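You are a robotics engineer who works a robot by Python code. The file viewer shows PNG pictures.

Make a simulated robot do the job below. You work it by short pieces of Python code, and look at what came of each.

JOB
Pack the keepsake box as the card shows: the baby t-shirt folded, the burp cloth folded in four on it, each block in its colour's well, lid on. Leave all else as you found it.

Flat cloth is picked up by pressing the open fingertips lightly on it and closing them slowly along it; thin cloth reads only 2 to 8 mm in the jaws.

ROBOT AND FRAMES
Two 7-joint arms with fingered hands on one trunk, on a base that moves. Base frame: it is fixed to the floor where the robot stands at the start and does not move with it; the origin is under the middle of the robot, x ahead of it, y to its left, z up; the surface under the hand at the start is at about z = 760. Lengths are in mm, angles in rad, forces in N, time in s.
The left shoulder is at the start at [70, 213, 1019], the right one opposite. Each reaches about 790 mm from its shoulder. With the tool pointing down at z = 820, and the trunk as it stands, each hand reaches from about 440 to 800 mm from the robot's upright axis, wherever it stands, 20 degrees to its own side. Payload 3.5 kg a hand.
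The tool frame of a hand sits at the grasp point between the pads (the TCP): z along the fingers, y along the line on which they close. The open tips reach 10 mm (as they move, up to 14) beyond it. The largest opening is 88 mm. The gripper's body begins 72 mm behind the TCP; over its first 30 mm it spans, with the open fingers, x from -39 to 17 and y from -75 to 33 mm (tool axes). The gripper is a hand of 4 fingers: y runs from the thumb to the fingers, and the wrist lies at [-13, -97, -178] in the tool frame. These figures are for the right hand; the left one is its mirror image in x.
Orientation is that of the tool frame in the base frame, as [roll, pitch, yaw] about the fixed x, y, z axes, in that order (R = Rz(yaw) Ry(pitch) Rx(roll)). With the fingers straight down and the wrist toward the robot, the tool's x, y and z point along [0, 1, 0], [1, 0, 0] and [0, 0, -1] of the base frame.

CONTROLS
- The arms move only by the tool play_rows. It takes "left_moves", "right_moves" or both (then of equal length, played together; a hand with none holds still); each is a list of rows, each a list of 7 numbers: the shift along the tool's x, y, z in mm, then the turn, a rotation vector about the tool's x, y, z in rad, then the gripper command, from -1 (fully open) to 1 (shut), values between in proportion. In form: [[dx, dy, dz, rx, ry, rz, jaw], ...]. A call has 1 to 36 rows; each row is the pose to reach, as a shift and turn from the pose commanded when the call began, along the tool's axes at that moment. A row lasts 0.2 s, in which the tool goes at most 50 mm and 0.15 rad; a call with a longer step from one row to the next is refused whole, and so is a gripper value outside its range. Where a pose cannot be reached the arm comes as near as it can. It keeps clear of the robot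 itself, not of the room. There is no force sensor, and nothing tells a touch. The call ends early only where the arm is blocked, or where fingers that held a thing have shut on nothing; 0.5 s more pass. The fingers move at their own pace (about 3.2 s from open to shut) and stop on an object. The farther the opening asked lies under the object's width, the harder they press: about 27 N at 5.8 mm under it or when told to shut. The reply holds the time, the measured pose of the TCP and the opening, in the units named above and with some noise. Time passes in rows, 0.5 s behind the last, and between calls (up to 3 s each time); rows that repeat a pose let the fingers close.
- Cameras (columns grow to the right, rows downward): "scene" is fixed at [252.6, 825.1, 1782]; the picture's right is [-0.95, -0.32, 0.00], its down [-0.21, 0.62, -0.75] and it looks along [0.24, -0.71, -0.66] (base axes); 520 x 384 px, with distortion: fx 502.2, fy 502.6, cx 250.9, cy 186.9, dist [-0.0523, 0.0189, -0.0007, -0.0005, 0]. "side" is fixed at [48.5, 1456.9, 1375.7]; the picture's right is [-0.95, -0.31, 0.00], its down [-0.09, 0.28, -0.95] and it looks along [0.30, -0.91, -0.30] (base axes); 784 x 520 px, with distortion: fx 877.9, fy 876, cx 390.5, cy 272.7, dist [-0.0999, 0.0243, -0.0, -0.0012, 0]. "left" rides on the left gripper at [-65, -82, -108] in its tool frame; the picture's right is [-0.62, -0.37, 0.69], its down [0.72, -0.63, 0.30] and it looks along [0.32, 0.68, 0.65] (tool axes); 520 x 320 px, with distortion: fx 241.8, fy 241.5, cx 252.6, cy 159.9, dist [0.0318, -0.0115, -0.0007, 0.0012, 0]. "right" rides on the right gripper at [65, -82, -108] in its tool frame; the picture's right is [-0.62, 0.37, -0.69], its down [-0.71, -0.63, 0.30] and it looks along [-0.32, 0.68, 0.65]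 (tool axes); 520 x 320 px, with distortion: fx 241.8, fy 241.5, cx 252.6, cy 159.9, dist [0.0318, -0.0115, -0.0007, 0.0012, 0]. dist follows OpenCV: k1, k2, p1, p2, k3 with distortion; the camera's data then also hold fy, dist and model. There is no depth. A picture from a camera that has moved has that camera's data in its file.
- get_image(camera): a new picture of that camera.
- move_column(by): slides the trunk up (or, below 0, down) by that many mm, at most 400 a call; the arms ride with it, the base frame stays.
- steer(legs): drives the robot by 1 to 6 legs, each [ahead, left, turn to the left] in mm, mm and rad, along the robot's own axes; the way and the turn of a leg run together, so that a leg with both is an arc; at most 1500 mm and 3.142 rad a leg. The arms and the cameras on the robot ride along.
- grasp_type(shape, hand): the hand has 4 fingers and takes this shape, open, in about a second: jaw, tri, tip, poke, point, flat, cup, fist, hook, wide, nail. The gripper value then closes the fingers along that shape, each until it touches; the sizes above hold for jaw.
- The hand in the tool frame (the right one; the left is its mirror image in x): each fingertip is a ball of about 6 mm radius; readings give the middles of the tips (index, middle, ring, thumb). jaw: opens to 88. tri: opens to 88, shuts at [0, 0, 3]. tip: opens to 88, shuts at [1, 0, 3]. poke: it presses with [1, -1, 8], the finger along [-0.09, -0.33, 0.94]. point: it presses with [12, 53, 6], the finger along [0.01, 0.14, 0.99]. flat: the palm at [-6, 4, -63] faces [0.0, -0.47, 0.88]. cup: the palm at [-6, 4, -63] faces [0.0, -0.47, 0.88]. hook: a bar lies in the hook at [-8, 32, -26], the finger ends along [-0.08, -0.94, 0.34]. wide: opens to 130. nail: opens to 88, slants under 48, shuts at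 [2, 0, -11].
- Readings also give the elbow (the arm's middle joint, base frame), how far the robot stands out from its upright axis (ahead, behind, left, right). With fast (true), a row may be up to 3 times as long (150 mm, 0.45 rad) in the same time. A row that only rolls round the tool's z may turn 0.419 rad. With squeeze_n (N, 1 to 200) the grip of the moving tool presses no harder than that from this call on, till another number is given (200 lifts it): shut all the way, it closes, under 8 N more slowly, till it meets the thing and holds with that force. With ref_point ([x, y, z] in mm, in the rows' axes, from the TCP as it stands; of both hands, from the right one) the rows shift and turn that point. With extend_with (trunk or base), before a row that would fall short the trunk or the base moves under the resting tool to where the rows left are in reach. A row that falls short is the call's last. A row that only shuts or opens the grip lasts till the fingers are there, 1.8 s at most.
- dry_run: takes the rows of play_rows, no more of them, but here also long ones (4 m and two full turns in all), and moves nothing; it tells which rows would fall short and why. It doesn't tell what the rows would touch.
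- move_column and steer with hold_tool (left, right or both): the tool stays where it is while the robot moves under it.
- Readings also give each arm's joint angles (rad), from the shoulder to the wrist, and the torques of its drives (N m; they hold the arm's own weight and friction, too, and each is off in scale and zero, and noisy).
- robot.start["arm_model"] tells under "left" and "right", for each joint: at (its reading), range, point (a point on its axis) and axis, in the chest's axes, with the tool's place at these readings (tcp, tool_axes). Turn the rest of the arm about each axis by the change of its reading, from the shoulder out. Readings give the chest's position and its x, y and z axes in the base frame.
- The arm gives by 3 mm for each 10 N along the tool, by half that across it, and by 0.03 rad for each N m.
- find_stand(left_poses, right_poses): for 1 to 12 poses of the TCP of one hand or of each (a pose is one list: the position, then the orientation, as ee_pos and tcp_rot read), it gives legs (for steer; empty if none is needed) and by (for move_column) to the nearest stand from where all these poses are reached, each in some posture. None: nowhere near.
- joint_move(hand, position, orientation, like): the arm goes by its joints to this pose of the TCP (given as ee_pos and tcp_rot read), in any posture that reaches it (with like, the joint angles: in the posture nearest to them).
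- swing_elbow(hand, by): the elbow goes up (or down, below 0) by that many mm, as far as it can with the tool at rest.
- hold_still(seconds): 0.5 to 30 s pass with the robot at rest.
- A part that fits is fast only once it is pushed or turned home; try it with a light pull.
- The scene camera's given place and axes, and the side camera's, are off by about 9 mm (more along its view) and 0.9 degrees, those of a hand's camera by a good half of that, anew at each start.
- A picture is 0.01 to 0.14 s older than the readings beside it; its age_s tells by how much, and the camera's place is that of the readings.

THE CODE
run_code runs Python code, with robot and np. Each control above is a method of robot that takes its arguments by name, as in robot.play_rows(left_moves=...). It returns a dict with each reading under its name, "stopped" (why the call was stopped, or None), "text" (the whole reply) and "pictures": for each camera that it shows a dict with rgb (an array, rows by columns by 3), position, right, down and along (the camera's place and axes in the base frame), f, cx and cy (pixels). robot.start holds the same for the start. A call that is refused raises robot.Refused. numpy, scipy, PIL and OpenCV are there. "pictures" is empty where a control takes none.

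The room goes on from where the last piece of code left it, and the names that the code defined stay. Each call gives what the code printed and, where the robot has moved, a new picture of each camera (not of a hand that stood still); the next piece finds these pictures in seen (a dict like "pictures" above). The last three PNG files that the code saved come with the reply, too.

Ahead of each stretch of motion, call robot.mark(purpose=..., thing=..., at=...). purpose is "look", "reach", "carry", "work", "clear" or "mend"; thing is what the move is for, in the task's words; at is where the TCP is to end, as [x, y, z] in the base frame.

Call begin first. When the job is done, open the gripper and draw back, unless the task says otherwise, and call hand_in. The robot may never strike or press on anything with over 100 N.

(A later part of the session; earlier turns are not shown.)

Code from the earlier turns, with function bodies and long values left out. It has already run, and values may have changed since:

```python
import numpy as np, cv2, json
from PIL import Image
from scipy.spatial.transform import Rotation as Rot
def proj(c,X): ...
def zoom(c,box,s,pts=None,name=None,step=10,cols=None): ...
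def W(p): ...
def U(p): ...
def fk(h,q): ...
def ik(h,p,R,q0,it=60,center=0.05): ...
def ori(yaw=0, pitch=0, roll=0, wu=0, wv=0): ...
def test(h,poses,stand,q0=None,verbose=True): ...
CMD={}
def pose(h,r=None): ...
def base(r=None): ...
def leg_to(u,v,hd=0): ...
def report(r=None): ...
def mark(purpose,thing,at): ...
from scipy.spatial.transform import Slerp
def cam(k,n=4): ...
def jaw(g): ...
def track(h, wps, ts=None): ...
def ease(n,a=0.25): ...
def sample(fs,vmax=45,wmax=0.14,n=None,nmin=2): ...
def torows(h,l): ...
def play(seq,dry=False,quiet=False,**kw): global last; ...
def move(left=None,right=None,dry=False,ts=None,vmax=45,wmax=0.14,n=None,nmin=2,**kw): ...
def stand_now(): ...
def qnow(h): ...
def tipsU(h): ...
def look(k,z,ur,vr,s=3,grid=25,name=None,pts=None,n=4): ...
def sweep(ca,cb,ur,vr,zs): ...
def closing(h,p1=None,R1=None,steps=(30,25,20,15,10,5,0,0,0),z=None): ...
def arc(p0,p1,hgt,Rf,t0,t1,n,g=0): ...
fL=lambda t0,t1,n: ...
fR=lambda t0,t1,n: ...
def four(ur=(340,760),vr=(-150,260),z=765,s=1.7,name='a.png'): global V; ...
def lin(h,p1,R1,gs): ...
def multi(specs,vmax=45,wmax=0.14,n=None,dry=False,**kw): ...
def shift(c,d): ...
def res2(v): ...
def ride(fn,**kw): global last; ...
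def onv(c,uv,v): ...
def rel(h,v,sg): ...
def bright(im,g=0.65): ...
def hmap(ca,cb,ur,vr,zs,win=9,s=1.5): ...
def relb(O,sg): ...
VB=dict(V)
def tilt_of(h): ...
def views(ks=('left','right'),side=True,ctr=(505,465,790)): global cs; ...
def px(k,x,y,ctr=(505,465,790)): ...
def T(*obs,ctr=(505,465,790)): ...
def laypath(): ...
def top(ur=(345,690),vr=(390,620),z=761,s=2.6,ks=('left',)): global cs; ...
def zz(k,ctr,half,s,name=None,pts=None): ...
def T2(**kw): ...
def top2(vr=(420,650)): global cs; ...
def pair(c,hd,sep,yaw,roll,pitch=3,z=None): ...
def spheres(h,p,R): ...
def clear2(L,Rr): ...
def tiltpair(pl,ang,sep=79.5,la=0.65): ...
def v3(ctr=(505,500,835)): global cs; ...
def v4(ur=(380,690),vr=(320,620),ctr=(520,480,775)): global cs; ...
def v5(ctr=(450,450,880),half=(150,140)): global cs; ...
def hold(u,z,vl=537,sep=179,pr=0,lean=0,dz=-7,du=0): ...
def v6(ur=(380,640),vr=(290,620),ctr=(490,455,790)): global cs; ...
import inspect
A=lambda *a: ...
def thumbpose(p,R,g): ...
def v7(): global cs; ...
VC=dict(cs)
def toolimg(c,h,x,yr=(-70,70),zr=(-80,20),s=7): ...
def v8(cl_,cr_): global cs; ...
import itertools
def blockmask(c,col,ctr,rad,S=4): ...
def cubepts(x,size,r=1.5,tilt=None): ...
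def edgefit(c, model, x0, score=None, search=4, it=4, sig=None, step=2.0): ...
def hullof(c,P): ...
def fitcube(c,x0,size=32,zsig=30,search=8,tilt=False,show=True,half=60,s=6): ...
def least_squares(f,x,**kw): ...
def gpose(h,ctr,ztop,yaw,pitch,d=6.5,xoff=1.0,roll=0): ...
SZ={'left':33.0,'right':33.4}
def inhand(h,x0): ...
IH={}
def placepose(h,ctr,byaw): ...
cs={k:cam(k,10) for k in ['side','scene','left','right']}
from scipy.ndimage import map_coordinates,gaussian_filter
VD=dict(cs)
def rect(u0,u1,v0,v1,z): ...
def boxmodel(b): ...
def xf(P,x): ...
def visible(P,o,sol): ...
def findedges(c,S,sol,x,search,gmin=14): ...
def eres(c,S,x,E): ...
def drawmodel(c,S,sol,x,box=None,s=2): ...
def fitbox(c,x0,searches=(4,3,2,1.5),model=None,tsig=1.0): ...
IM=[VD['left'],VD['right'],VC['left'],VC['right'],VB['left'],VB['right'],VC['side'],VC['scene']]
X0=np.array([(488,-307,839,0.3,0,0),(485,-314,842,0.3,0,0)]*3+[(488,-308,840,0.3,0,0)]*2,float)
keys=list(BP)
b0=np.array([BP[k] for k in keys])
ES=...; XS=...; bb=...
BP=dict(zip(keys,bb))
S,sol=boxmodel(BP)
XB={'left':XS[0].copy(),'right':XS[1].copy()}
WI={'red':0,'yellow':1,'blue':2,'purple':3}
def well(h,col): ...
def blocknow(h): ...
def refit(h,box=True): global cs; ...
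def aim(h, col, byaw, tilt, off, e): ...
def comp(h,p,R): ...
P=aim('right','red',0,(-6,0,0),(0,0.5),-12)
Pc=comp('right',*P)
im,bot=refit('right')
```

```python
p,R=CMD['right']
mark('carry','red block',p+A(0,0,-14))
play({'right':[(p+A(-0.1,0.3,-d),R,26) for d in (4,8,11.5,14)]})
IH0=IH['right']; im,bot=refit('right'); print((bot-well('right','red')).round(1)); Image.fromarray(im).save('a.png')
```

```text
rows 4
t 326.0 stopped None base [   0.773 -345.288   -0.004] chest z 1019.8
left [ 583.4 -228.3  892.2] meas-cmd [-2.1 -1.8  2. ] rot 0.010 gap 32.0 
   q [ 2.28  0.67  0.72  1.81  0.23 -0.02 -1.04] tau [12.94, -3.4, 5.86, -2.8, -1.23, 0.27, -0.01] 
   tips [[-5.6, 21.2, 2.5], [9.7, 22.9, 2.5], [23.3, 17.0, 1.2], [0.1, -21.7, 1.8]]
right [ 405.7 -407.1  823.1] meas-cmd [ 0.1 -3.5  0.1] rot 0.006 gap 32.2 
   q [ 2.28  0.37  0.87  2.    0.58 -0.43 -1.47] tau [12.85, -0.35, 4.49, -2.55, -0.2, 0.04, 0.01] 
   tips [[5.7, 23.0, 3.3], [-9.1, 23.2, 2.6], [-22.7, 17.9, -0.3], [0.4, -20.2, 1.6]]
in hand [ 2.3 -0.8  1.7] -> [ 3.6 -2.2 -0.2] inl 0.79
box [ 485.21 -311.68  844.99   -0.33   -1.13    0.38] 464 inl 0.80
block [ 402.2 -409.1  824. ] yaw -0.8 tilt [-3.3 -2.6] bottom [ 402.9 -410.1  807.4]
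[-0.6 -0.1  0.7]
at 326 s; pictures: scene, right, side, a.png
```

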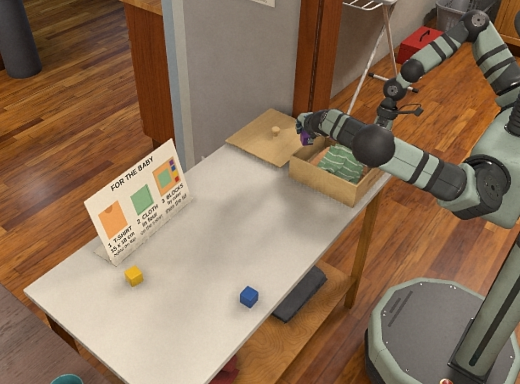

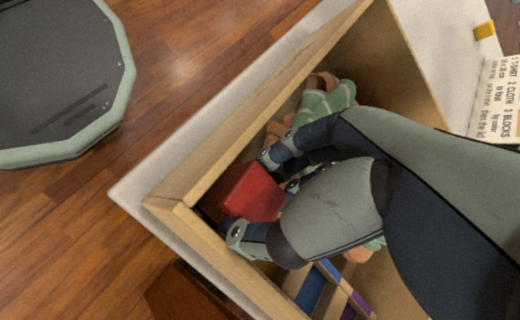

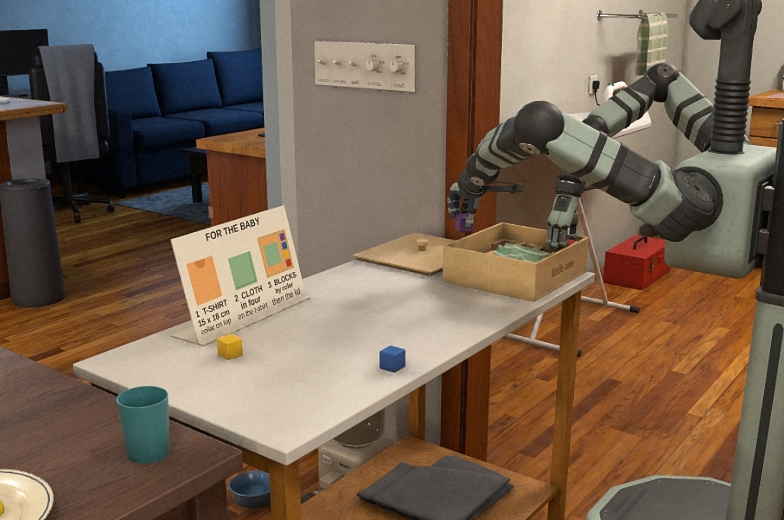

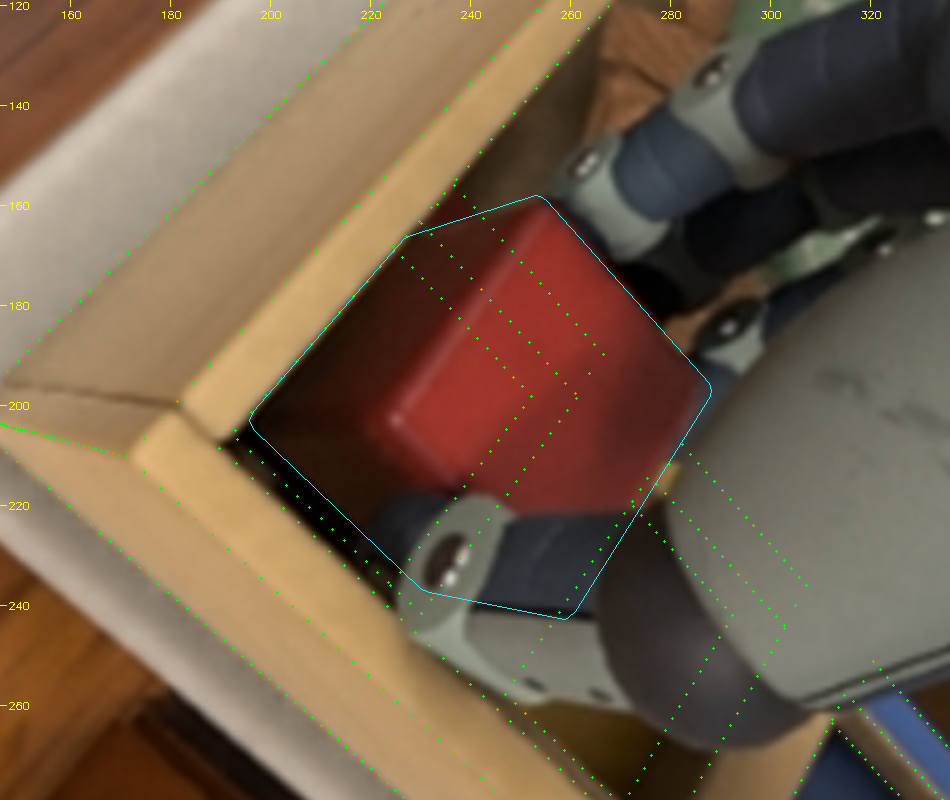

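```python
p,R=CMD['right']
mark('clear','red block',p+A(0,4,62))
play({'right':[(p+A(0,dv,dz),R,g) for dv,dz,g in ((0.5,0.7,33),(2,1.2,37),(3,1.5,39),(3,2,39),(3,7,39),(3.5,18,39),(4,36,41),(4,54,44),(4,62,46))]})
cs['right']=cam('right',10); XB['right']=fitbox(cs['right'],XB['right'],(3,2,1.5),tsig=0.25)
def seated(h,col,half=(95,80),s=5):
    c=cs[h]; w=well(h,col); ctr=w+A(0,0,-(BP['hf']-BP['hs'])+16.6); pp=proj(c,W(ctr[None]))[0]
    bx=(int(pp[0]-half[0]),int(pp[1]-half[1]),int(pp[0]+half[0]),int(pp[1]+half[1])); im=zoom(c,bx,s,step=20)
    top=ctr+A(0,0,16.6)+A((-1,-1,0),(1,-1,0),(1,1,0),(-1,1,0))*16
    cv2.polylines(im,[np.round((proj(c,W(top))-bx[:2])*s).astype(np.int32)],True,(0,255,255),1); return im
Image.fromarray(seated('right','red')).save('a.png')
```

```text
rows 9
t 328.6 stopped None base [   0.773 -345.288   -0.004] chest z 1019.7
left [ 583.5 -228.6  892. ] meas-cmd [-2.  -2.   1.8] rot 0.010 gap 32.0 
   q [ 2.28  0.67  0.72  1.81  0.23 -0.02 -1.04] tau [13.49, -3.5, 5.58, -2.66, -1.18, 0.26, -0.02] 
   tips [[-5.6, 21.2, 2.5], [9.7, 22.9, 2.5], [23.3, 17.0, 1.2], [0.1, -21.7, 1.8]]
right [ 405.8 -403.5  883.9] meas-cmd [ 0.1 -4.  -1.1] rot 0.007 gap 45.3 
   q [ 2.4   0.39  0.94  1.96  0.64 -0.59 -1.44] tau [11.94, -0.45, 4.85, -3.12, -0.46, 0.05, 0.04] 
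   tips [[4.9, 27.9, 2.8], [-9.3, 29.2, 2.7], [-22.9, 28.0, 1.0], [-0.8, -29.3, 2.1]]
box [ 485.8  -312.15  844.4    -0.36   -1.28    0.53] 539 inl 0.88
at 329 s; pictures: scene, right, side, a.png
```

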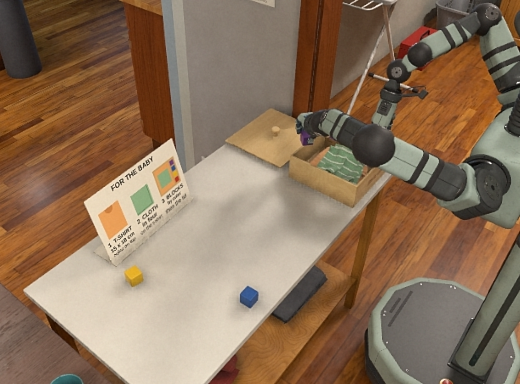

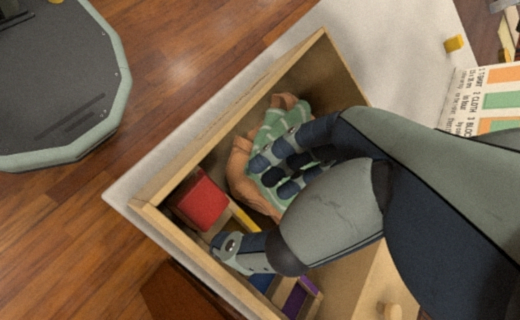

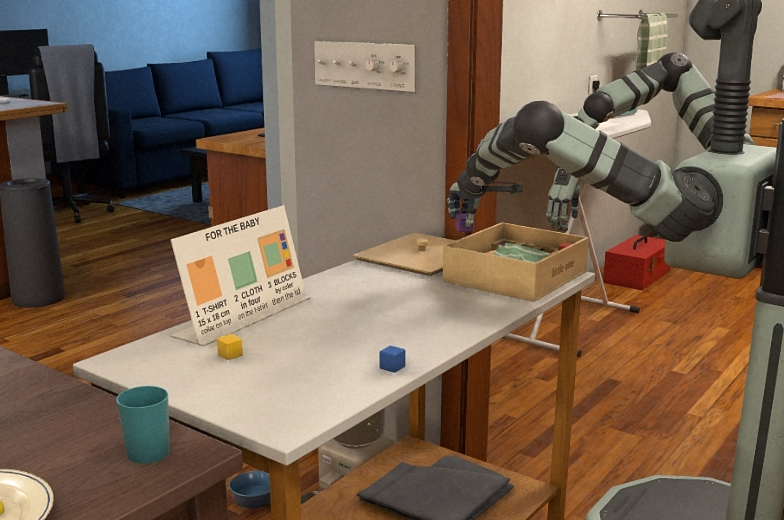

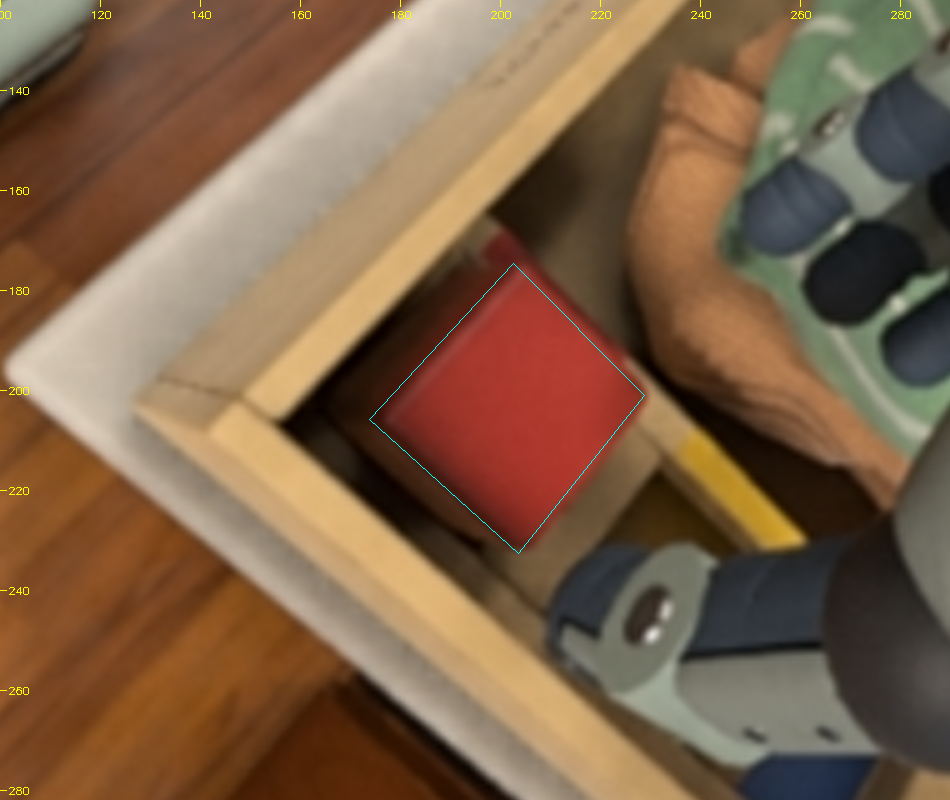

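```python
im,bot=refit('left'); IHL=IH['left']
P=aim('left','purple',90,(0,-7,0),(-0.6,0),-14); print(P[0],well('left','purple').round(1))
mark('carry','purple block',P[0]+A(0,0,-18))
pl=CMD['left'][0]; pr,Rr=CMD['right']
Rm=Slerp([0,1],Rot.from_matrix([CMD['left'][1],P[1]]))
fs={'left':track('left',[(A(578,-262,892),Rm(0.3).as_matrix(),26),(A(568,-380,886),Rm(0.9).as_matrix(),26),(P[0]+A(0,1,22),P[1],26)],[0.35,0.78,1]),
    'right':track('right',[(A(410,-510,895),ori(90,-16),48),(A(412,-590,895),ori(90,-16),48),(A(412,-600,895),ori(90,-16),48)],[0.35,0.78,1])}
sq=sample(fs,28,0.12); cl=clear2(sq['left'],sq['right']); print(cl)
print(test('left',[l[:2] for l in sq['left']],stand_now(),qnow('left'),False),test('right',[l[:2] for l in sq['right']],stand_now(),qnow('right'),False))
assert min(cl)>15
play(sq)
im,bot=refit('left'); print((bot-well('left','purple')).round(1)); Image.fromarray(im).save('a.png')
```

```text
in hand [-0.6 -1.4  5.5] -> [-0.7 -2.2  5.5] inl 0.86
box [ 488.74 -304.97  840.12   -0.18    0.02    1.09] 348 inl 0.81
block [ 582.6 -228.7  886.1] yaw 49.2 tilt [-2.  -1.4] bottom [ 583.  -229.3  869.5]
[ 566.467 -403.     835.961] [ 569.  -403.6  799.6]
[113, 120, 130, 139, 146, 149, 143, 127, 108, 87, 67, 55, 48, 43, 41, 40]
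0.2356746126708628 0.4107412895672429
rows 16
t 333.0 stopped None base [   0.773 -345.288   -0.004] chest z 1019.6
left [ 565.4 -403.   857.8] meas-cmd [-1.1 -1.  -0.2] rot 0.010 gap 32.0 
   q [ 2.17 -0.23  0.98  1.6   1.11  0.41  0.27] tau [12.73, 2.72, 3.38, -3.42, 0.09, 0.49, -0.03] 
   tips [[-5.6, 21.2, 2.5], [9.7, 22.9, 2.5], [23.3, 17.0, 1.2], [0.1, -21.7, 1.8]]
right [ 411.4 -603.7  893.5] meas-cmd [-0.6 -3.7 -1.5] rot 0.004 gap 46.9 
   q [ 2.67  0.81  0.53  1.96  0.82 -0.77 -2.02] tau [10.09, -5.83, 5.95, -2.64, -0.48, -0.09, 0.09] 
   tips [[5.1, 29.8, 2.9], [-9.6, 29.3, 3.3], [-23.0, 30.2, 0.5], [-0.1, -30.7, 1.7]]
in hand [-0.7 -2.2  5.5] -> [-0.2 -2.3  5.6] inl 0.79
box [ 487.57 -306.27  842.15   -0.11    0.31    0.43] 243 inl 0.77
block [ 565.2 -403.   851.8] yaw 89.5 tilt [ 0.2 -8. ] bottom [ 567.5 -402.9  835.4]
[-0.7  1.7 33.5]
at 333 s; pictures: scene, right, left, side, a.png
```

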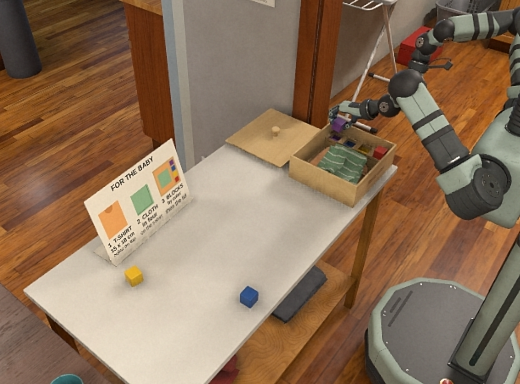

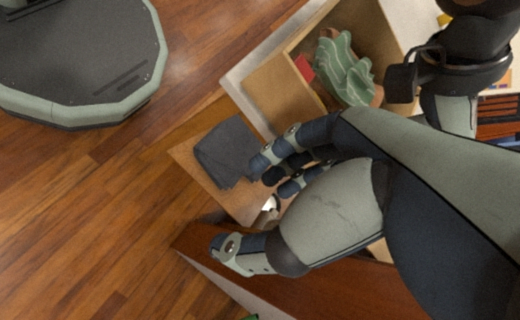

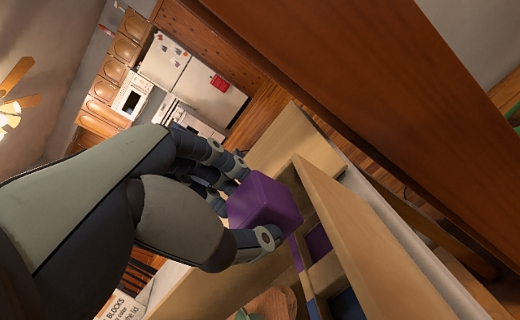

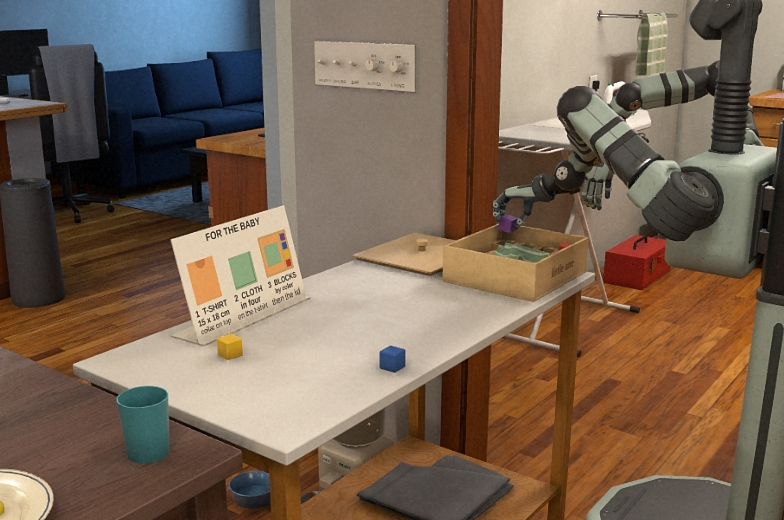

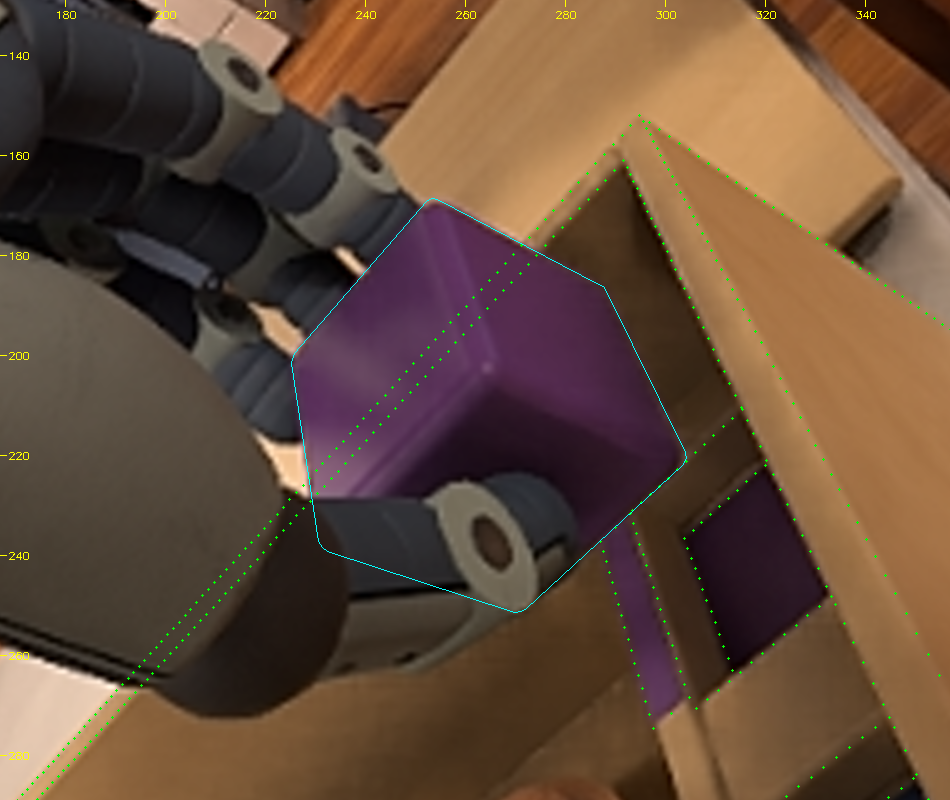

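```python
p,R=CMD['left']
move(left=[(p+A(-0.6,-1.6,-14),R,26),(p+A(-0.4,-1.6,-29),R,26)],ts=[0.5,1],vmax=10)
im,bot=refit('left'); print((bot-well('left','purple')).round(1)); Image.fromarray(im).save('a.png')
cs['side']=cam('side',8); cs['scene']=cam('scene',8)
Image.fromarray(np.hstack([zz('scene',(568,-404,825),(28,28),13),zz('side',(568,-404,835),(28,28),13)])).save('b.png')
```

```text
rows 4
t 334.2 stopped None base [   0.773 -345.288   -0.004] chest z 1019.6
left [ 565.  -404.8  828.9] meas-cmd [-1.  -1.2 -0.1] rot 0.012 gap 32.0 
   q [ 2.1  -0.26  0.93  1.58  1.1   0.46  0.3 ] tau [12.93, 2.59, 3.21, -2.71, 0.26, 0.6, 0.02] 
   tips [[-5.6, 21.2, 2.5], [9.7, 22.9, 2.5], [23.3, 17.0, 1.2], [0.1, -21.7, 1.8]]
right [ 411.3 -603.3  893.6] meas-cmd [-0.7 -3.3 -1.4] rot 0.004 gap 46.9 
   q [ 2.67  0.81  0.53  1.96  0.82 -0.77 -2.02] tau [10.43, -5.04, 5.42, -2.76, -0.42, -0.12, -0.01] 
   tips [[5.1, 29.8, 2.9], [-9.6, 29.3, 3.3], [-23.0, 30.2, 0.5], [-0.1, -30.7, 1.7]]
in hand [-0.2 -2.3  5.6] -> [-1.9 -5.   3.4] inl 0.76
box [ 489.01 -305.35  840.83   -0.42    0.01    0.02] 179 inl 0.73
block [ 561.6 -406.6  823.9] yaw 84.8 tilt [ -2.3 -12.7] bottom [ 565.2 -407.2  807.7]
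[-4.  -3.   6.6]
at 334 s; pictures: scene, left, side, a.png, b.png
```

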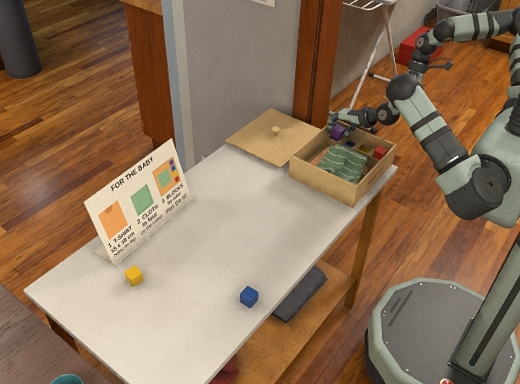

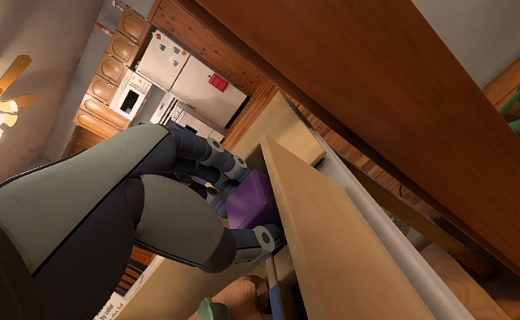

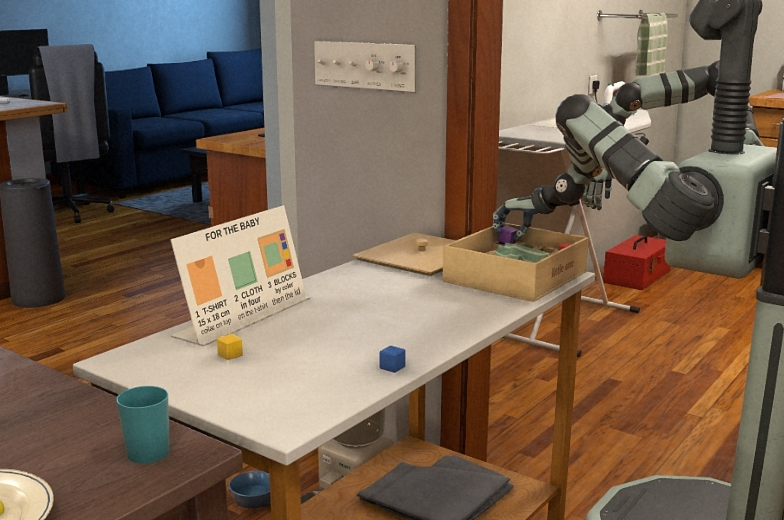

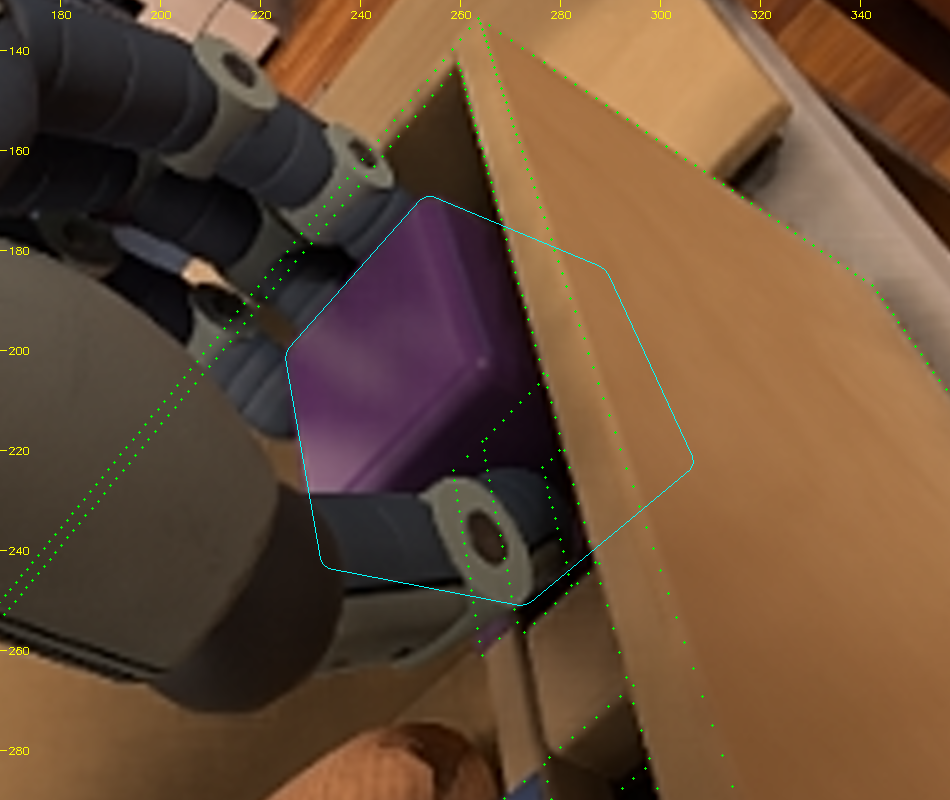

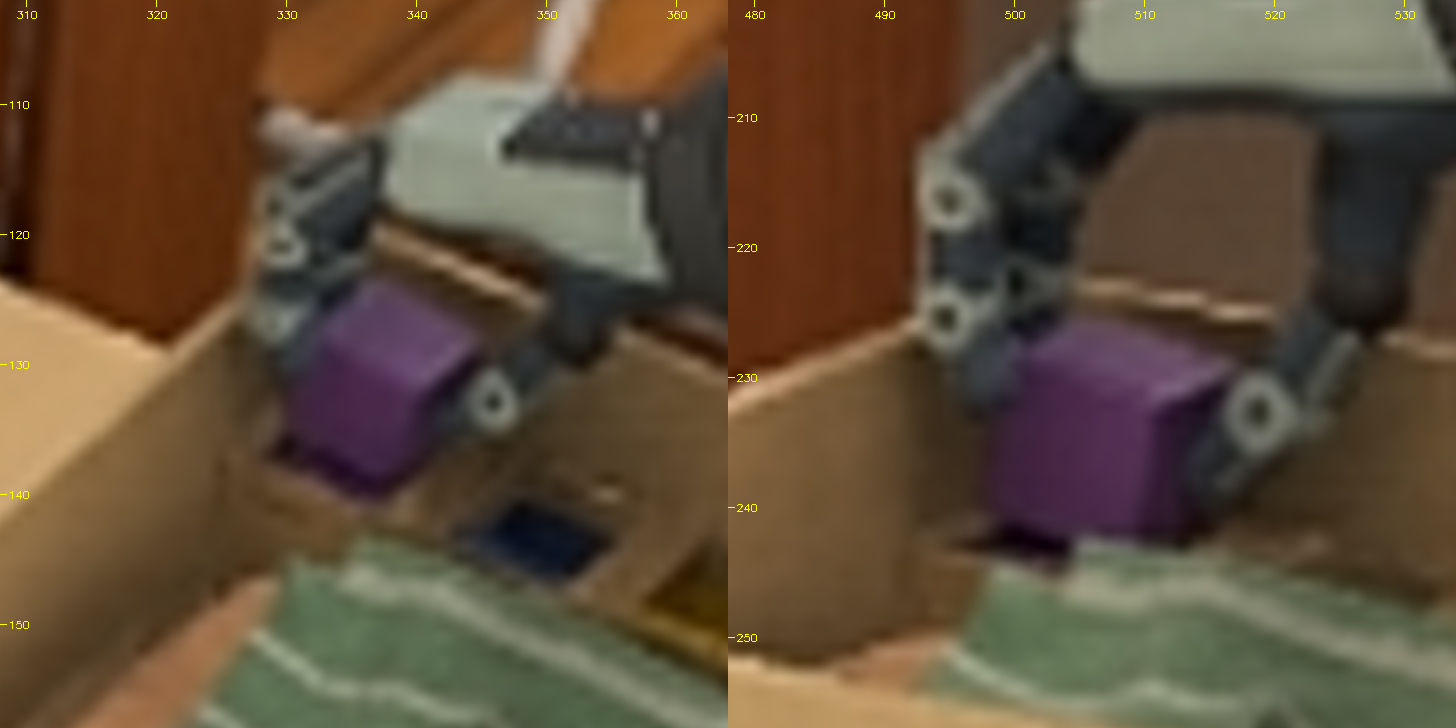

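```python
p,R=CMD['left']
mark('carry','purple block',p+A(0.6,0.2,-9))
play({'left':[(p+A(0.6,0.2,-d),R,26) for d in (3,6,8,9)]})
cs['side']=cam('side',8); cs['scene']=cam('scene',8); cs['left']=cam('left',8)
Image.fromarray(np.hstack([zz('scene',(568,-404,825),(28,28),13),zz('side',(568,-404,835),(28,28),13)])).save('b.png')
zoom(cs['left'],(170,130,360,290),5,name='a.png',step=20)
```

```text
rows 4
t 335.2 stopped None base [   0.679 -345.32    -0.004] chest z 1019.7
left [ 565.4 -405.   827.3] meas-cmd [-1.3 -1.6  7.3] rot 0.023 gap 32.7 
   q [ 2.09 -0.27  0.92  1.57  1.1   0.48  0.31] tau [7.33, 2.19, 0.81, -1.33, -0.24, -0.86, 0.0] 
   tips [[-5.6, 21.2, 2.5], [9.9, 21.9, 2.1], [23.3, 17.0, 1.2], [0.1, -21.7, 1.8]]
right [ 410.1 -603.4  894. ] meas-cmd [-1.9 -3.4 -1. ] rot 0.006 gap 46.9 
   q [ 2.66  0.81  0.53  1.95  0.81 -0.77 -2.02] tau [9.84, -5.83, 5.29, -3.15, -0.49, -0.13, 0.02] 
   tips [[5.1, 29.8, 2.9], [-9.6, 29.3, 3.3], [-23.0, 30.2, 0.5], [-0.1, -30.7, 1.7]]
at 335 s; pictures: scene, side, b.png, a.png
```

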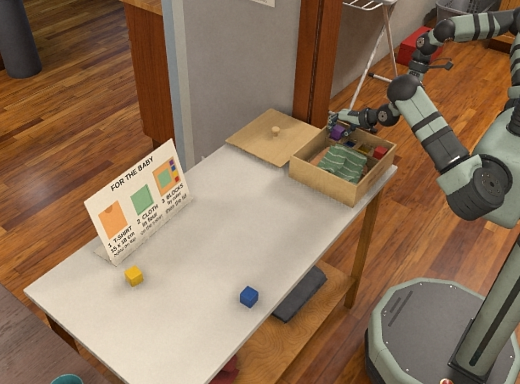

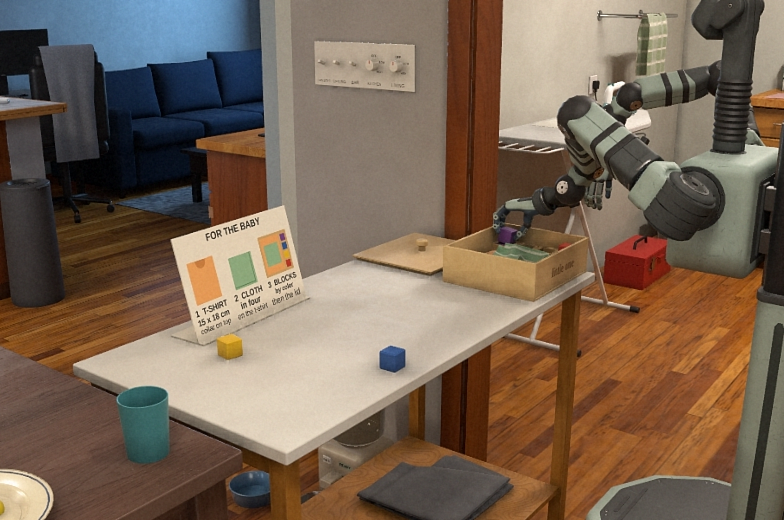

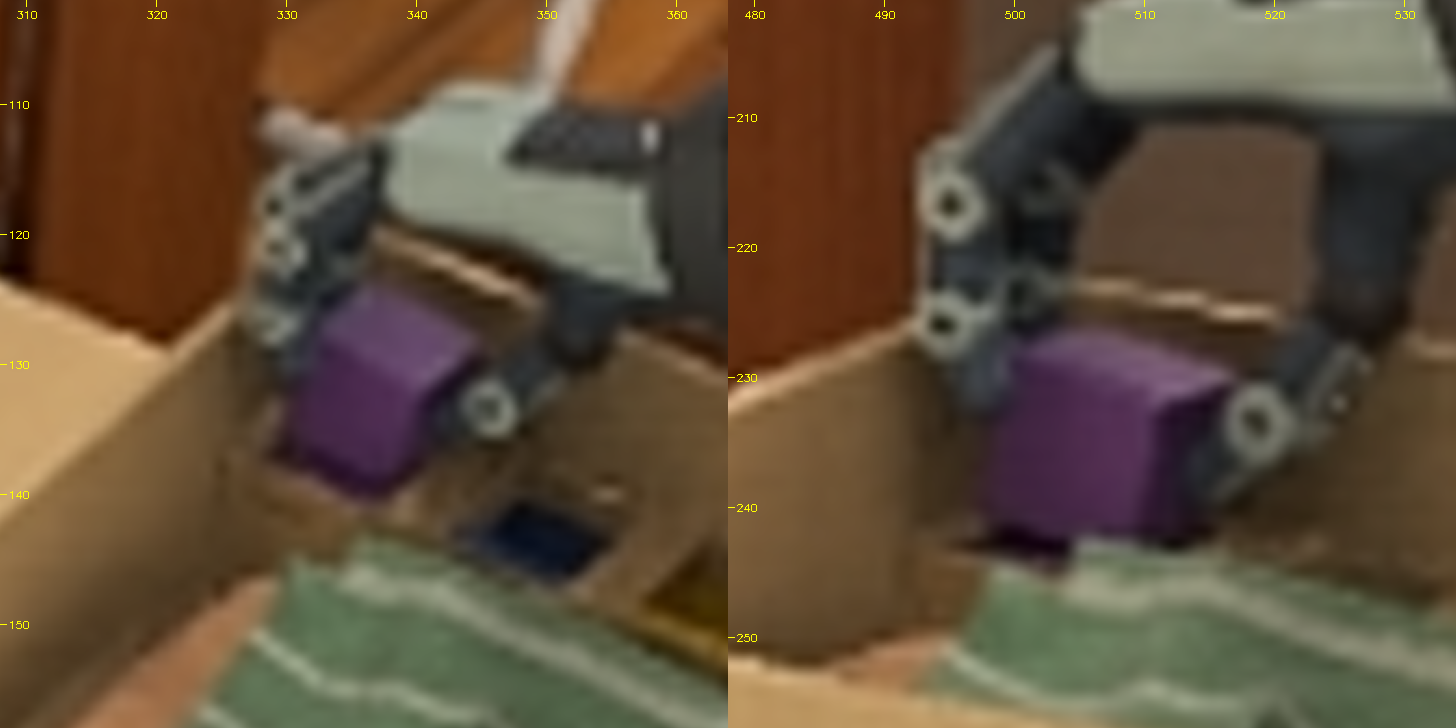

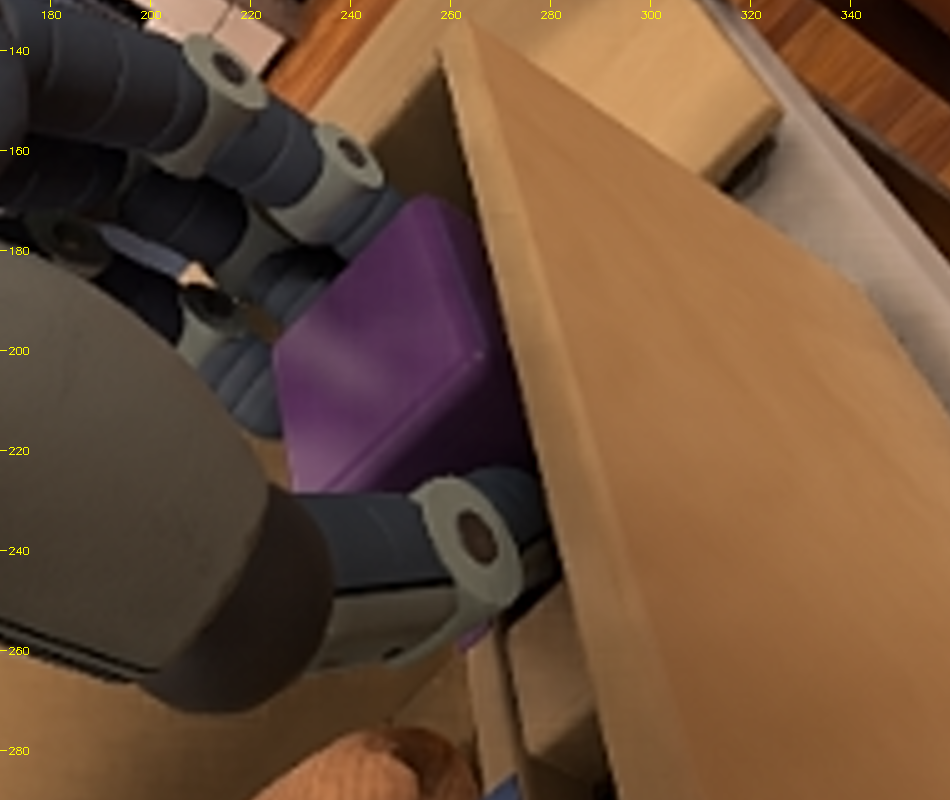

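```python
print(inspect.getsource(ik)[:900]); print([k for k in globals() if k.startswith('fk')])
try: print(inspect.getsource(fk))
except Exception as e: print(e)
p,R=pose('left'); print(Rot.from_matrix(R@CMD['left'][1].T).as_rotvec().round(4))
```

```text
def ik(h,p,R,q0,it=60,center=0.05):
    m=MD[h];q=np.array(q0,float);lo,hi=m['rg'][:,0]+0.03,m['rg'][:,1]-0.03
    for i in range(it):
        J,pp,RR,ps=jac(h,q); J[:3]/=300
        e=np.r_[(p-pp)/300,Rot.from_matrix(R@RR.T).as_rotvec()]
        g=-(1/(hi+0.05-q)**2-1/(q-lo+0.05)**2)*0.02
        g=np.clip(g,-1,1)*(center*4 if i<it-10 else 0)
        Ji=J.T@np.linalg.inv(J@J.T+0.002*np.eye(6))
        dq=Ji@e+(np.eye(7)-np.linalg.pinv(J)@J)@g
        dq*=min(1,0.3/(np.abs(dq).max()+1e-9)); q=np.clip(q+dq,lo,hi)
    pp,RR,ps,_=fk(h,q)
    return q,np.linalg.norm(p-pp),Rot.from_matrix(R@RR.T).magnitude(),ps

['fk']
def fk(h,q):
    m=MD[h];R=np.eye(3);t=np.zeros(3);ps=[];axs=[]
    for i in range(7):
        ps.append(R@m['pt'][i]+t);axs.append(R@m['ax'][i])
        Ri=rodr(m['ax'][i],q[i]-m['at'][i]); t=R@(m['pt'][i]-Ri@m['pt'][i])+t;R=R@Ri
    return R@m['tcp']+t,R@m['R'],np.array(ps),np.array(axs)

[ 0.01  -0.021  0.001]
at 335 s; pictures: none, as the robot has not moved
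```

```python
q=qnow('left'); bu,bv,bh,cz=stand_now(); pp,RR_,ps,axs=fk('left',q); c0=A(bu,bv,cz); off=pose('left')[0]-(pp+c0); print(off.round(1))
t0=(A(12.93,2.59,3.21,-2.71,0.26,0.6,0.02)); t1=A(7.33,2.19,0.81,-1.33,-0.24,-0.86,0.0)
d=t1-t0; sg=A(.35,.4,.25,.2,.05,.05,.04)
for name,P in (('block near edge',(551,-405,803)),('block right edge',(560,-421,804)),('block left edge',(560,-388,804)),('index DIP',(598,-410,841)),('middle DIP',(598,-395,841)),('ring DIP',(598,-379,841)),('thumb on right rim',(490,-432,842)),('camera on rim',(455,-445,860))):
    P=A(*P)-c0-off; J=np.stack([np.cross(axs[i],P-ps[i])/1000 for i in range(7)])
    F=np.linalg.lstsq(-J/sg[:,None],d/sg,rcond=None)[0]; r=(-J@F-d)/sg
    print(name,F.round(1),'chi2 %.1f'%(r@r),r.round(1))
```

```text
[ 5.4 -0.3 -2.2]
block near edge [-4.6 -0.1 14.7] chi2 22.7 [-1.4 -1.2  0.1  2.9 -0.   2.3 -2.3]
block right edge [-5.6  0.9 14.8] chi2 37.7 [-1.2 -1.5  0.2  2.  -0.3  2.6 -4.8]
block left edge [-4.5 -1.1 14.1] chi2 8.9 [-0.9 -0.1 -0.1  2.4  0.4  1.3  0.6]
index DIP [-7.   0.3 12.4] chi2 8.9 [ 0.9  0.7  0.5 -0.8 -0.1 -0.4 -2.6]
middle DIP [-6.5 -0.5 12.1] chi2 3.4 [ 1.   1.2  0.5 -0.6 -0.2 -0.7  0. ]
ring DIP [-5.9 -1.3 11.8] chi2 13.3 [ 1.3  1.7  0.6 -0.6 -0.3 -0.6  2.8]
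thumb on right rim [-2.   1.9 15.7] chi2 209.9 [-1.8 -4.9  2.   5.7  0.1  9.1 -7.9]
camera on rim [ 1.   2.9 13.7] chi2 460.4 [  0.5  -6.8   5.3   6.7   0.7  15.5 -10. ]
at 335 s; pictures: none, as the robot has not moved
```

```python
p,R=CMD['left']
rot=lambda a:Rot.from_euler('y',-a,degrees=True).as_matrix()@R
pf=A(564.3,-403.5,823.9)
mark('mend','purple block',pf)
sq=[(A(565.6,-403.5,826),rot(1.5),26),(A(564.6,-403.5,829.5),rot(4),26),(A(564.3,-403.5,828.5),rot(6),26),(A(564.3,-403.5,826),rot(6),26),(pf,rot(6),26)]
print(test('left',[s[:2] for s in sq],stand_now(),qnow('left'),False))
play({'left':sq})
cs['side']=cam('side',8); cs['scene']=cam('scene',8); cs['left']=cam('left',8)
Image.fromarray(np.hstack([zz('scene',(568,-404,825),(28,28),13),zz('side',(568,-404,835),(28,28),13)])).save('b.png')
zoom(cs['left'],(170,130,360,290),5,name='a.png',step=20)
```

```text
0.19842828053302183
rows 5
t 336.5 stopped None base [   0.773 -345.288   -0.004] chest z 1019.0
left [ 563.8 -405.6  826. ] meas-cmd [-0.5 -2.1  2.1] rot 0.013 gap 32.9 
   q [ 2.04 -0.28  0.96  1.6   1.22  0.62  0.39] tau [10.96, 2.23, 2.34, -1.78, 0.4, -0.07, -0.14] 
   tips [[-5.6, 22.0, 3.1], [10.0, 22.9, 3.2], [23.3, 17.0, 1.2], [-0.3, -20.1, 2.5]]
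right [ 410.8 -603.7  893.7] meas-cmd [-1.2 -3.7 -1.3] rot 0.005 gap 46.9 
   q [ 2.67  0.81  0.53  1.96  0.82 -0.77 -2.02] tau [9.67, -5.82, 5.64, -3.27, -0.49, -0.06, 0.05] 
   tips [[5.1, 29.8, 2.9], [-9.6, 29.3, 3.3], [-23.0, 30.2, 0.5], [-0.1, -30.7, 1.7]]
at 337 s; pictures: scene, left, side, b.png, a.png
```

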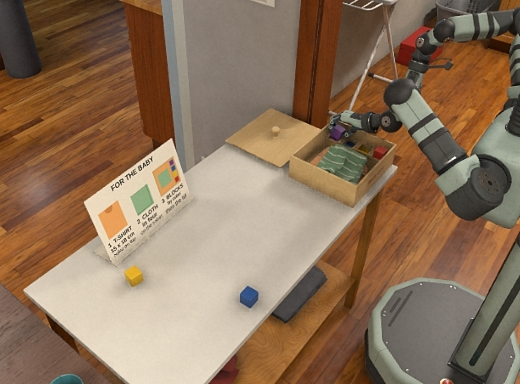

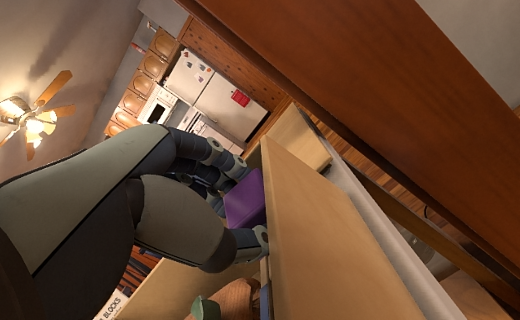

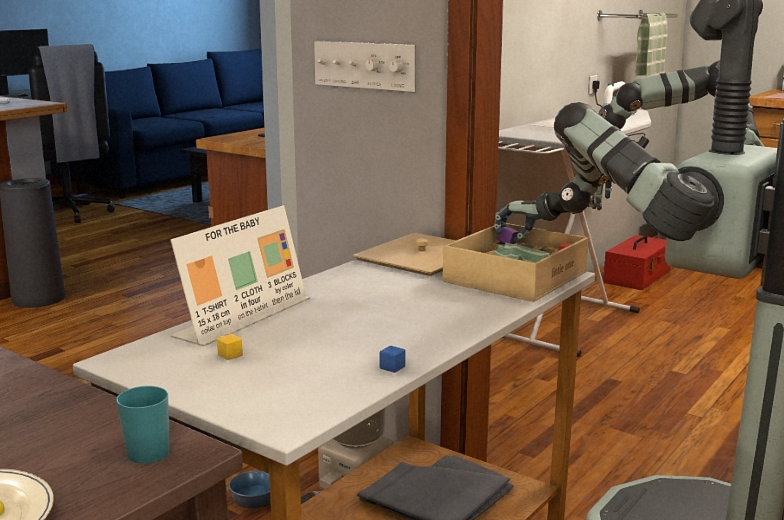

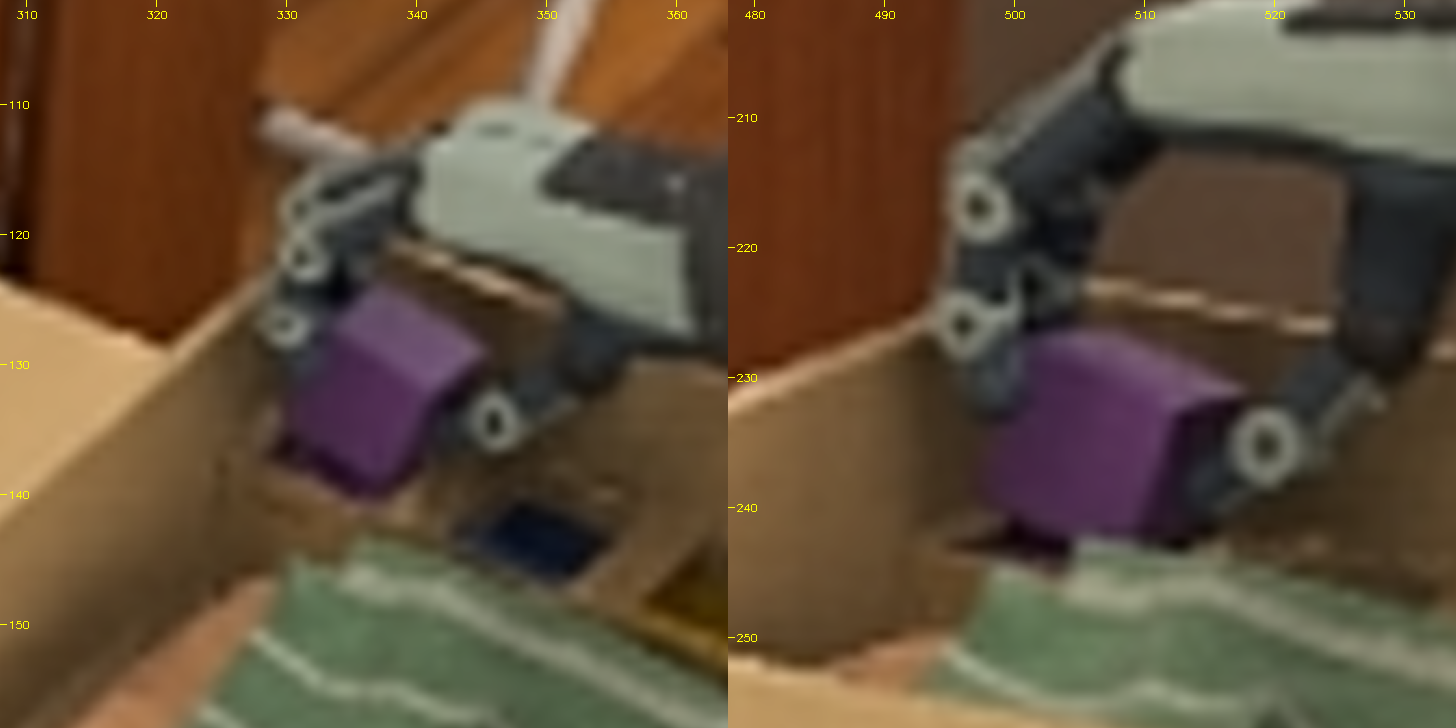

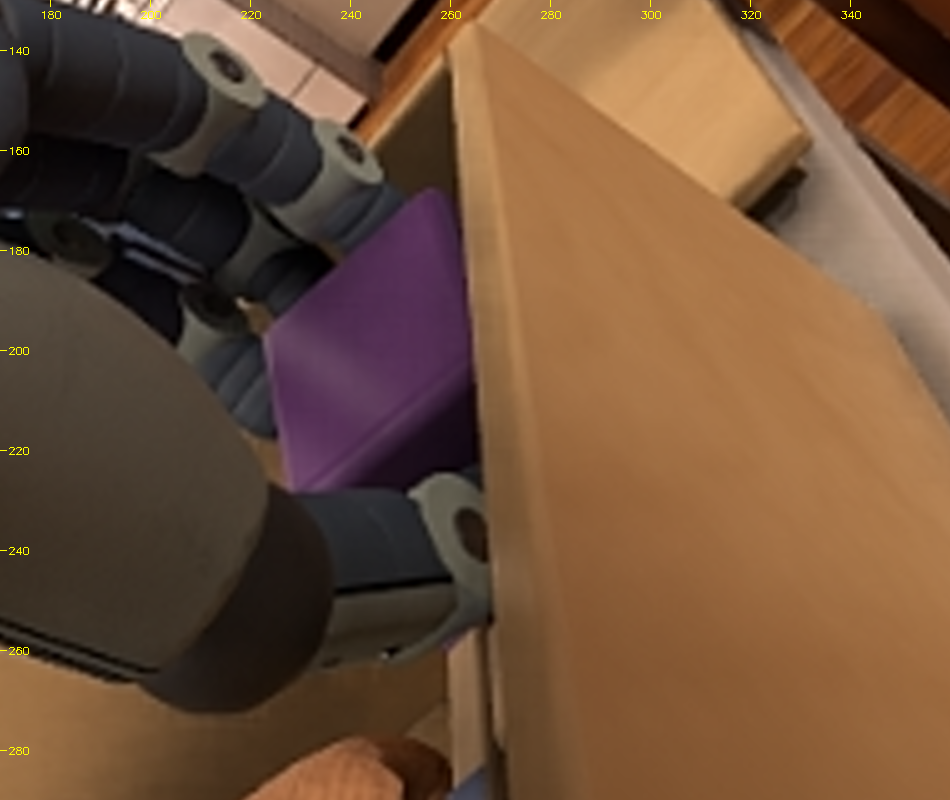

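```python
cs['side']=cam('side',16); cs['scene']=cam('scene',16); cs['left']=cam('left',10)
xs_=fitbox(cs['side'],XS[6],(1.5,1.2),tsig=0.1); xc_=fitbox(cs['scene'],XS[7],(1.5,1.2),tsig=0.1); xl_=fitbox(cs['left'],XB['left'],(2.5,1.5),tsig=0.2)
obs={'scene':{(1,-1,1):(337.3,123.6),(-1,-1,1):(345.7,129),(-1,1,1):(340.8,133),(1,1,1):(332.8,128.4),(-1,1,-1):(336.5,140.5),(1,1,-1):(329.1,135.3)},
     'side':{(-1,1,1):(512.3,232),(-1,-1,1):(517.9,231),(1,-1,1):(507.5,226.1),(1,1,-1):(497.3,239.7)},
     'left':{(1,-1,1):(257.3,166),(1,1,1):(222.3,197)}}
xb={'scene':xc_,'side':xs_,'left':xl_}
wc=A(1.5*BP['pit'],-BP['Lv']/2+BP['t']+BP['gp']-BP['wv']/2,-BP['hs'])
def cres(y):
    Rb=Rot.from_rotvec(y[3:]/30).as_matrix(); r=[]
    for k,o in obs.items():
        P=A(*o.keys())*16.3@Rb.T+y[:3]+wc; r+=list(((proj(cs[k],W(xf(P,xb[k])))-A(*o.values()))/(0.3 if k!='left' else 1.0)).ravel())
    return np.array(r)
y=least_squares(cres,A(-4,0,17,0,-7,0)).x; Rb=Rot.from_rotvec(y[3:]/30).as_matrix(); print(y[:3].round(1),np.degrees(y[3:]/30).round(1),cres(y).round(1))
for k in ((-1,1,-1),(-1,-1,-1),(1,1,-1),(1,-1,-1)): print(k,(Rb@A(*k)*16.5+y[:3]).round(1))
S,sol=boxmodel(BP); ims=[]
for k,h in (('scene',20),('side',22)):
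    pp=proj(cs[k],W(A(568,-404,820)[None]))[0]; bx=(int(pp[0]-h),int(pp[1]-h),int(pp[0]+h),int(pp[1]+h)); s=720/(2*h)
    im=drawmodel(cs[k],S,sol,xb[k],bx,s)
    for kk in itertools.product((-1,1),repeat=3):
        qq=proj(cs[k],W(xf((Rb@A(*kk)*16.5+y[:3]+wc)[None],xb[k])))[0]; cv2.circle(im,tuple(np.round((qq-bx[:2])*s).astype(int)),4,(255,255,0),1)
    ims.append(im)
Image.fromarray(np.hstack(ims)).save('a.png')
q=qnow('left'); bu,bv,bh,cz=stand_now(); pp,RR_,ps,axs=fk('left',q); c0=A(bu,bv,cz); off=pose('left')[0]-(pp+c0)
d=A(10.96,2.23,2.34,-1.78,0.4,-0.07,-0.14)-A(12.9,2.6,3.2,-2.45,0.45,0.72,0.02); sg=A(.5,.5,.3,.3,.12,.12,.04)
for name,P in (('near edge',(551,-405,803)),('near-right',(551,-421,804)),('near-left',(551,-388,804)),('middle DIP',(598,-395,841)),('thumb',(545,-405,803))):
    P=A(*P)-c0-off; J=np.stack([np.cross(axs[i],P-ps[i])/1000 for i in range(7)])
    F=np.linalg.lstsq(-J/sg[:,None],d/sg,rcond=None)[0]; r=(-J@F-d)/sg; print(name,F.round(1),'chi2 %.1f'%(r@r))
```

```text
box [ 488.36 -308.28  840.15    0.15    0.43   -0.01] 721 inl 0.71
box [ 487.88 -308.41  840.53   -0.01    0.      0.4 ] 649 inl 0.85
box [ 488.51 -305.85  842.03   -0.39    0.44    0.32] 159 inl 0.70
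[-3.3  1.1 18.3] [  6.2 -12.5  -0.4] [ 1.8  0.3  0.2 -0.1  0.8 -1.6  0.8 -4.2  3.1 -1.6  1.4 -2.1 -1.7  1.9  0.9  0.7 -2.2  0.8 -2.4  1.4 -1.5  2.   1.3  0.9]
(-1, 1, -1) [-15.9  19.5   0.6]
(-1, -1, -1) [-15.8 -13.3  -3. ]
(1, 1, -1) [16.3 18.9  7.6]
(1, -1, -1) [ 16.4 -13.9   4.1]
near edge [ 0.1 -1.3  4.4] chi2 3.2
near-right [-0.3 -0.8  4.7] chi2 1.7
near-left [ 0.6 -1.7  3.9] chi2 7.7
middle DIP [-0.3 -1.1  3.9] chi2 15.1
thumb [ 0.2 -1.3  4.4] chi2 3.2
at 337 s; pictures: a.png
```

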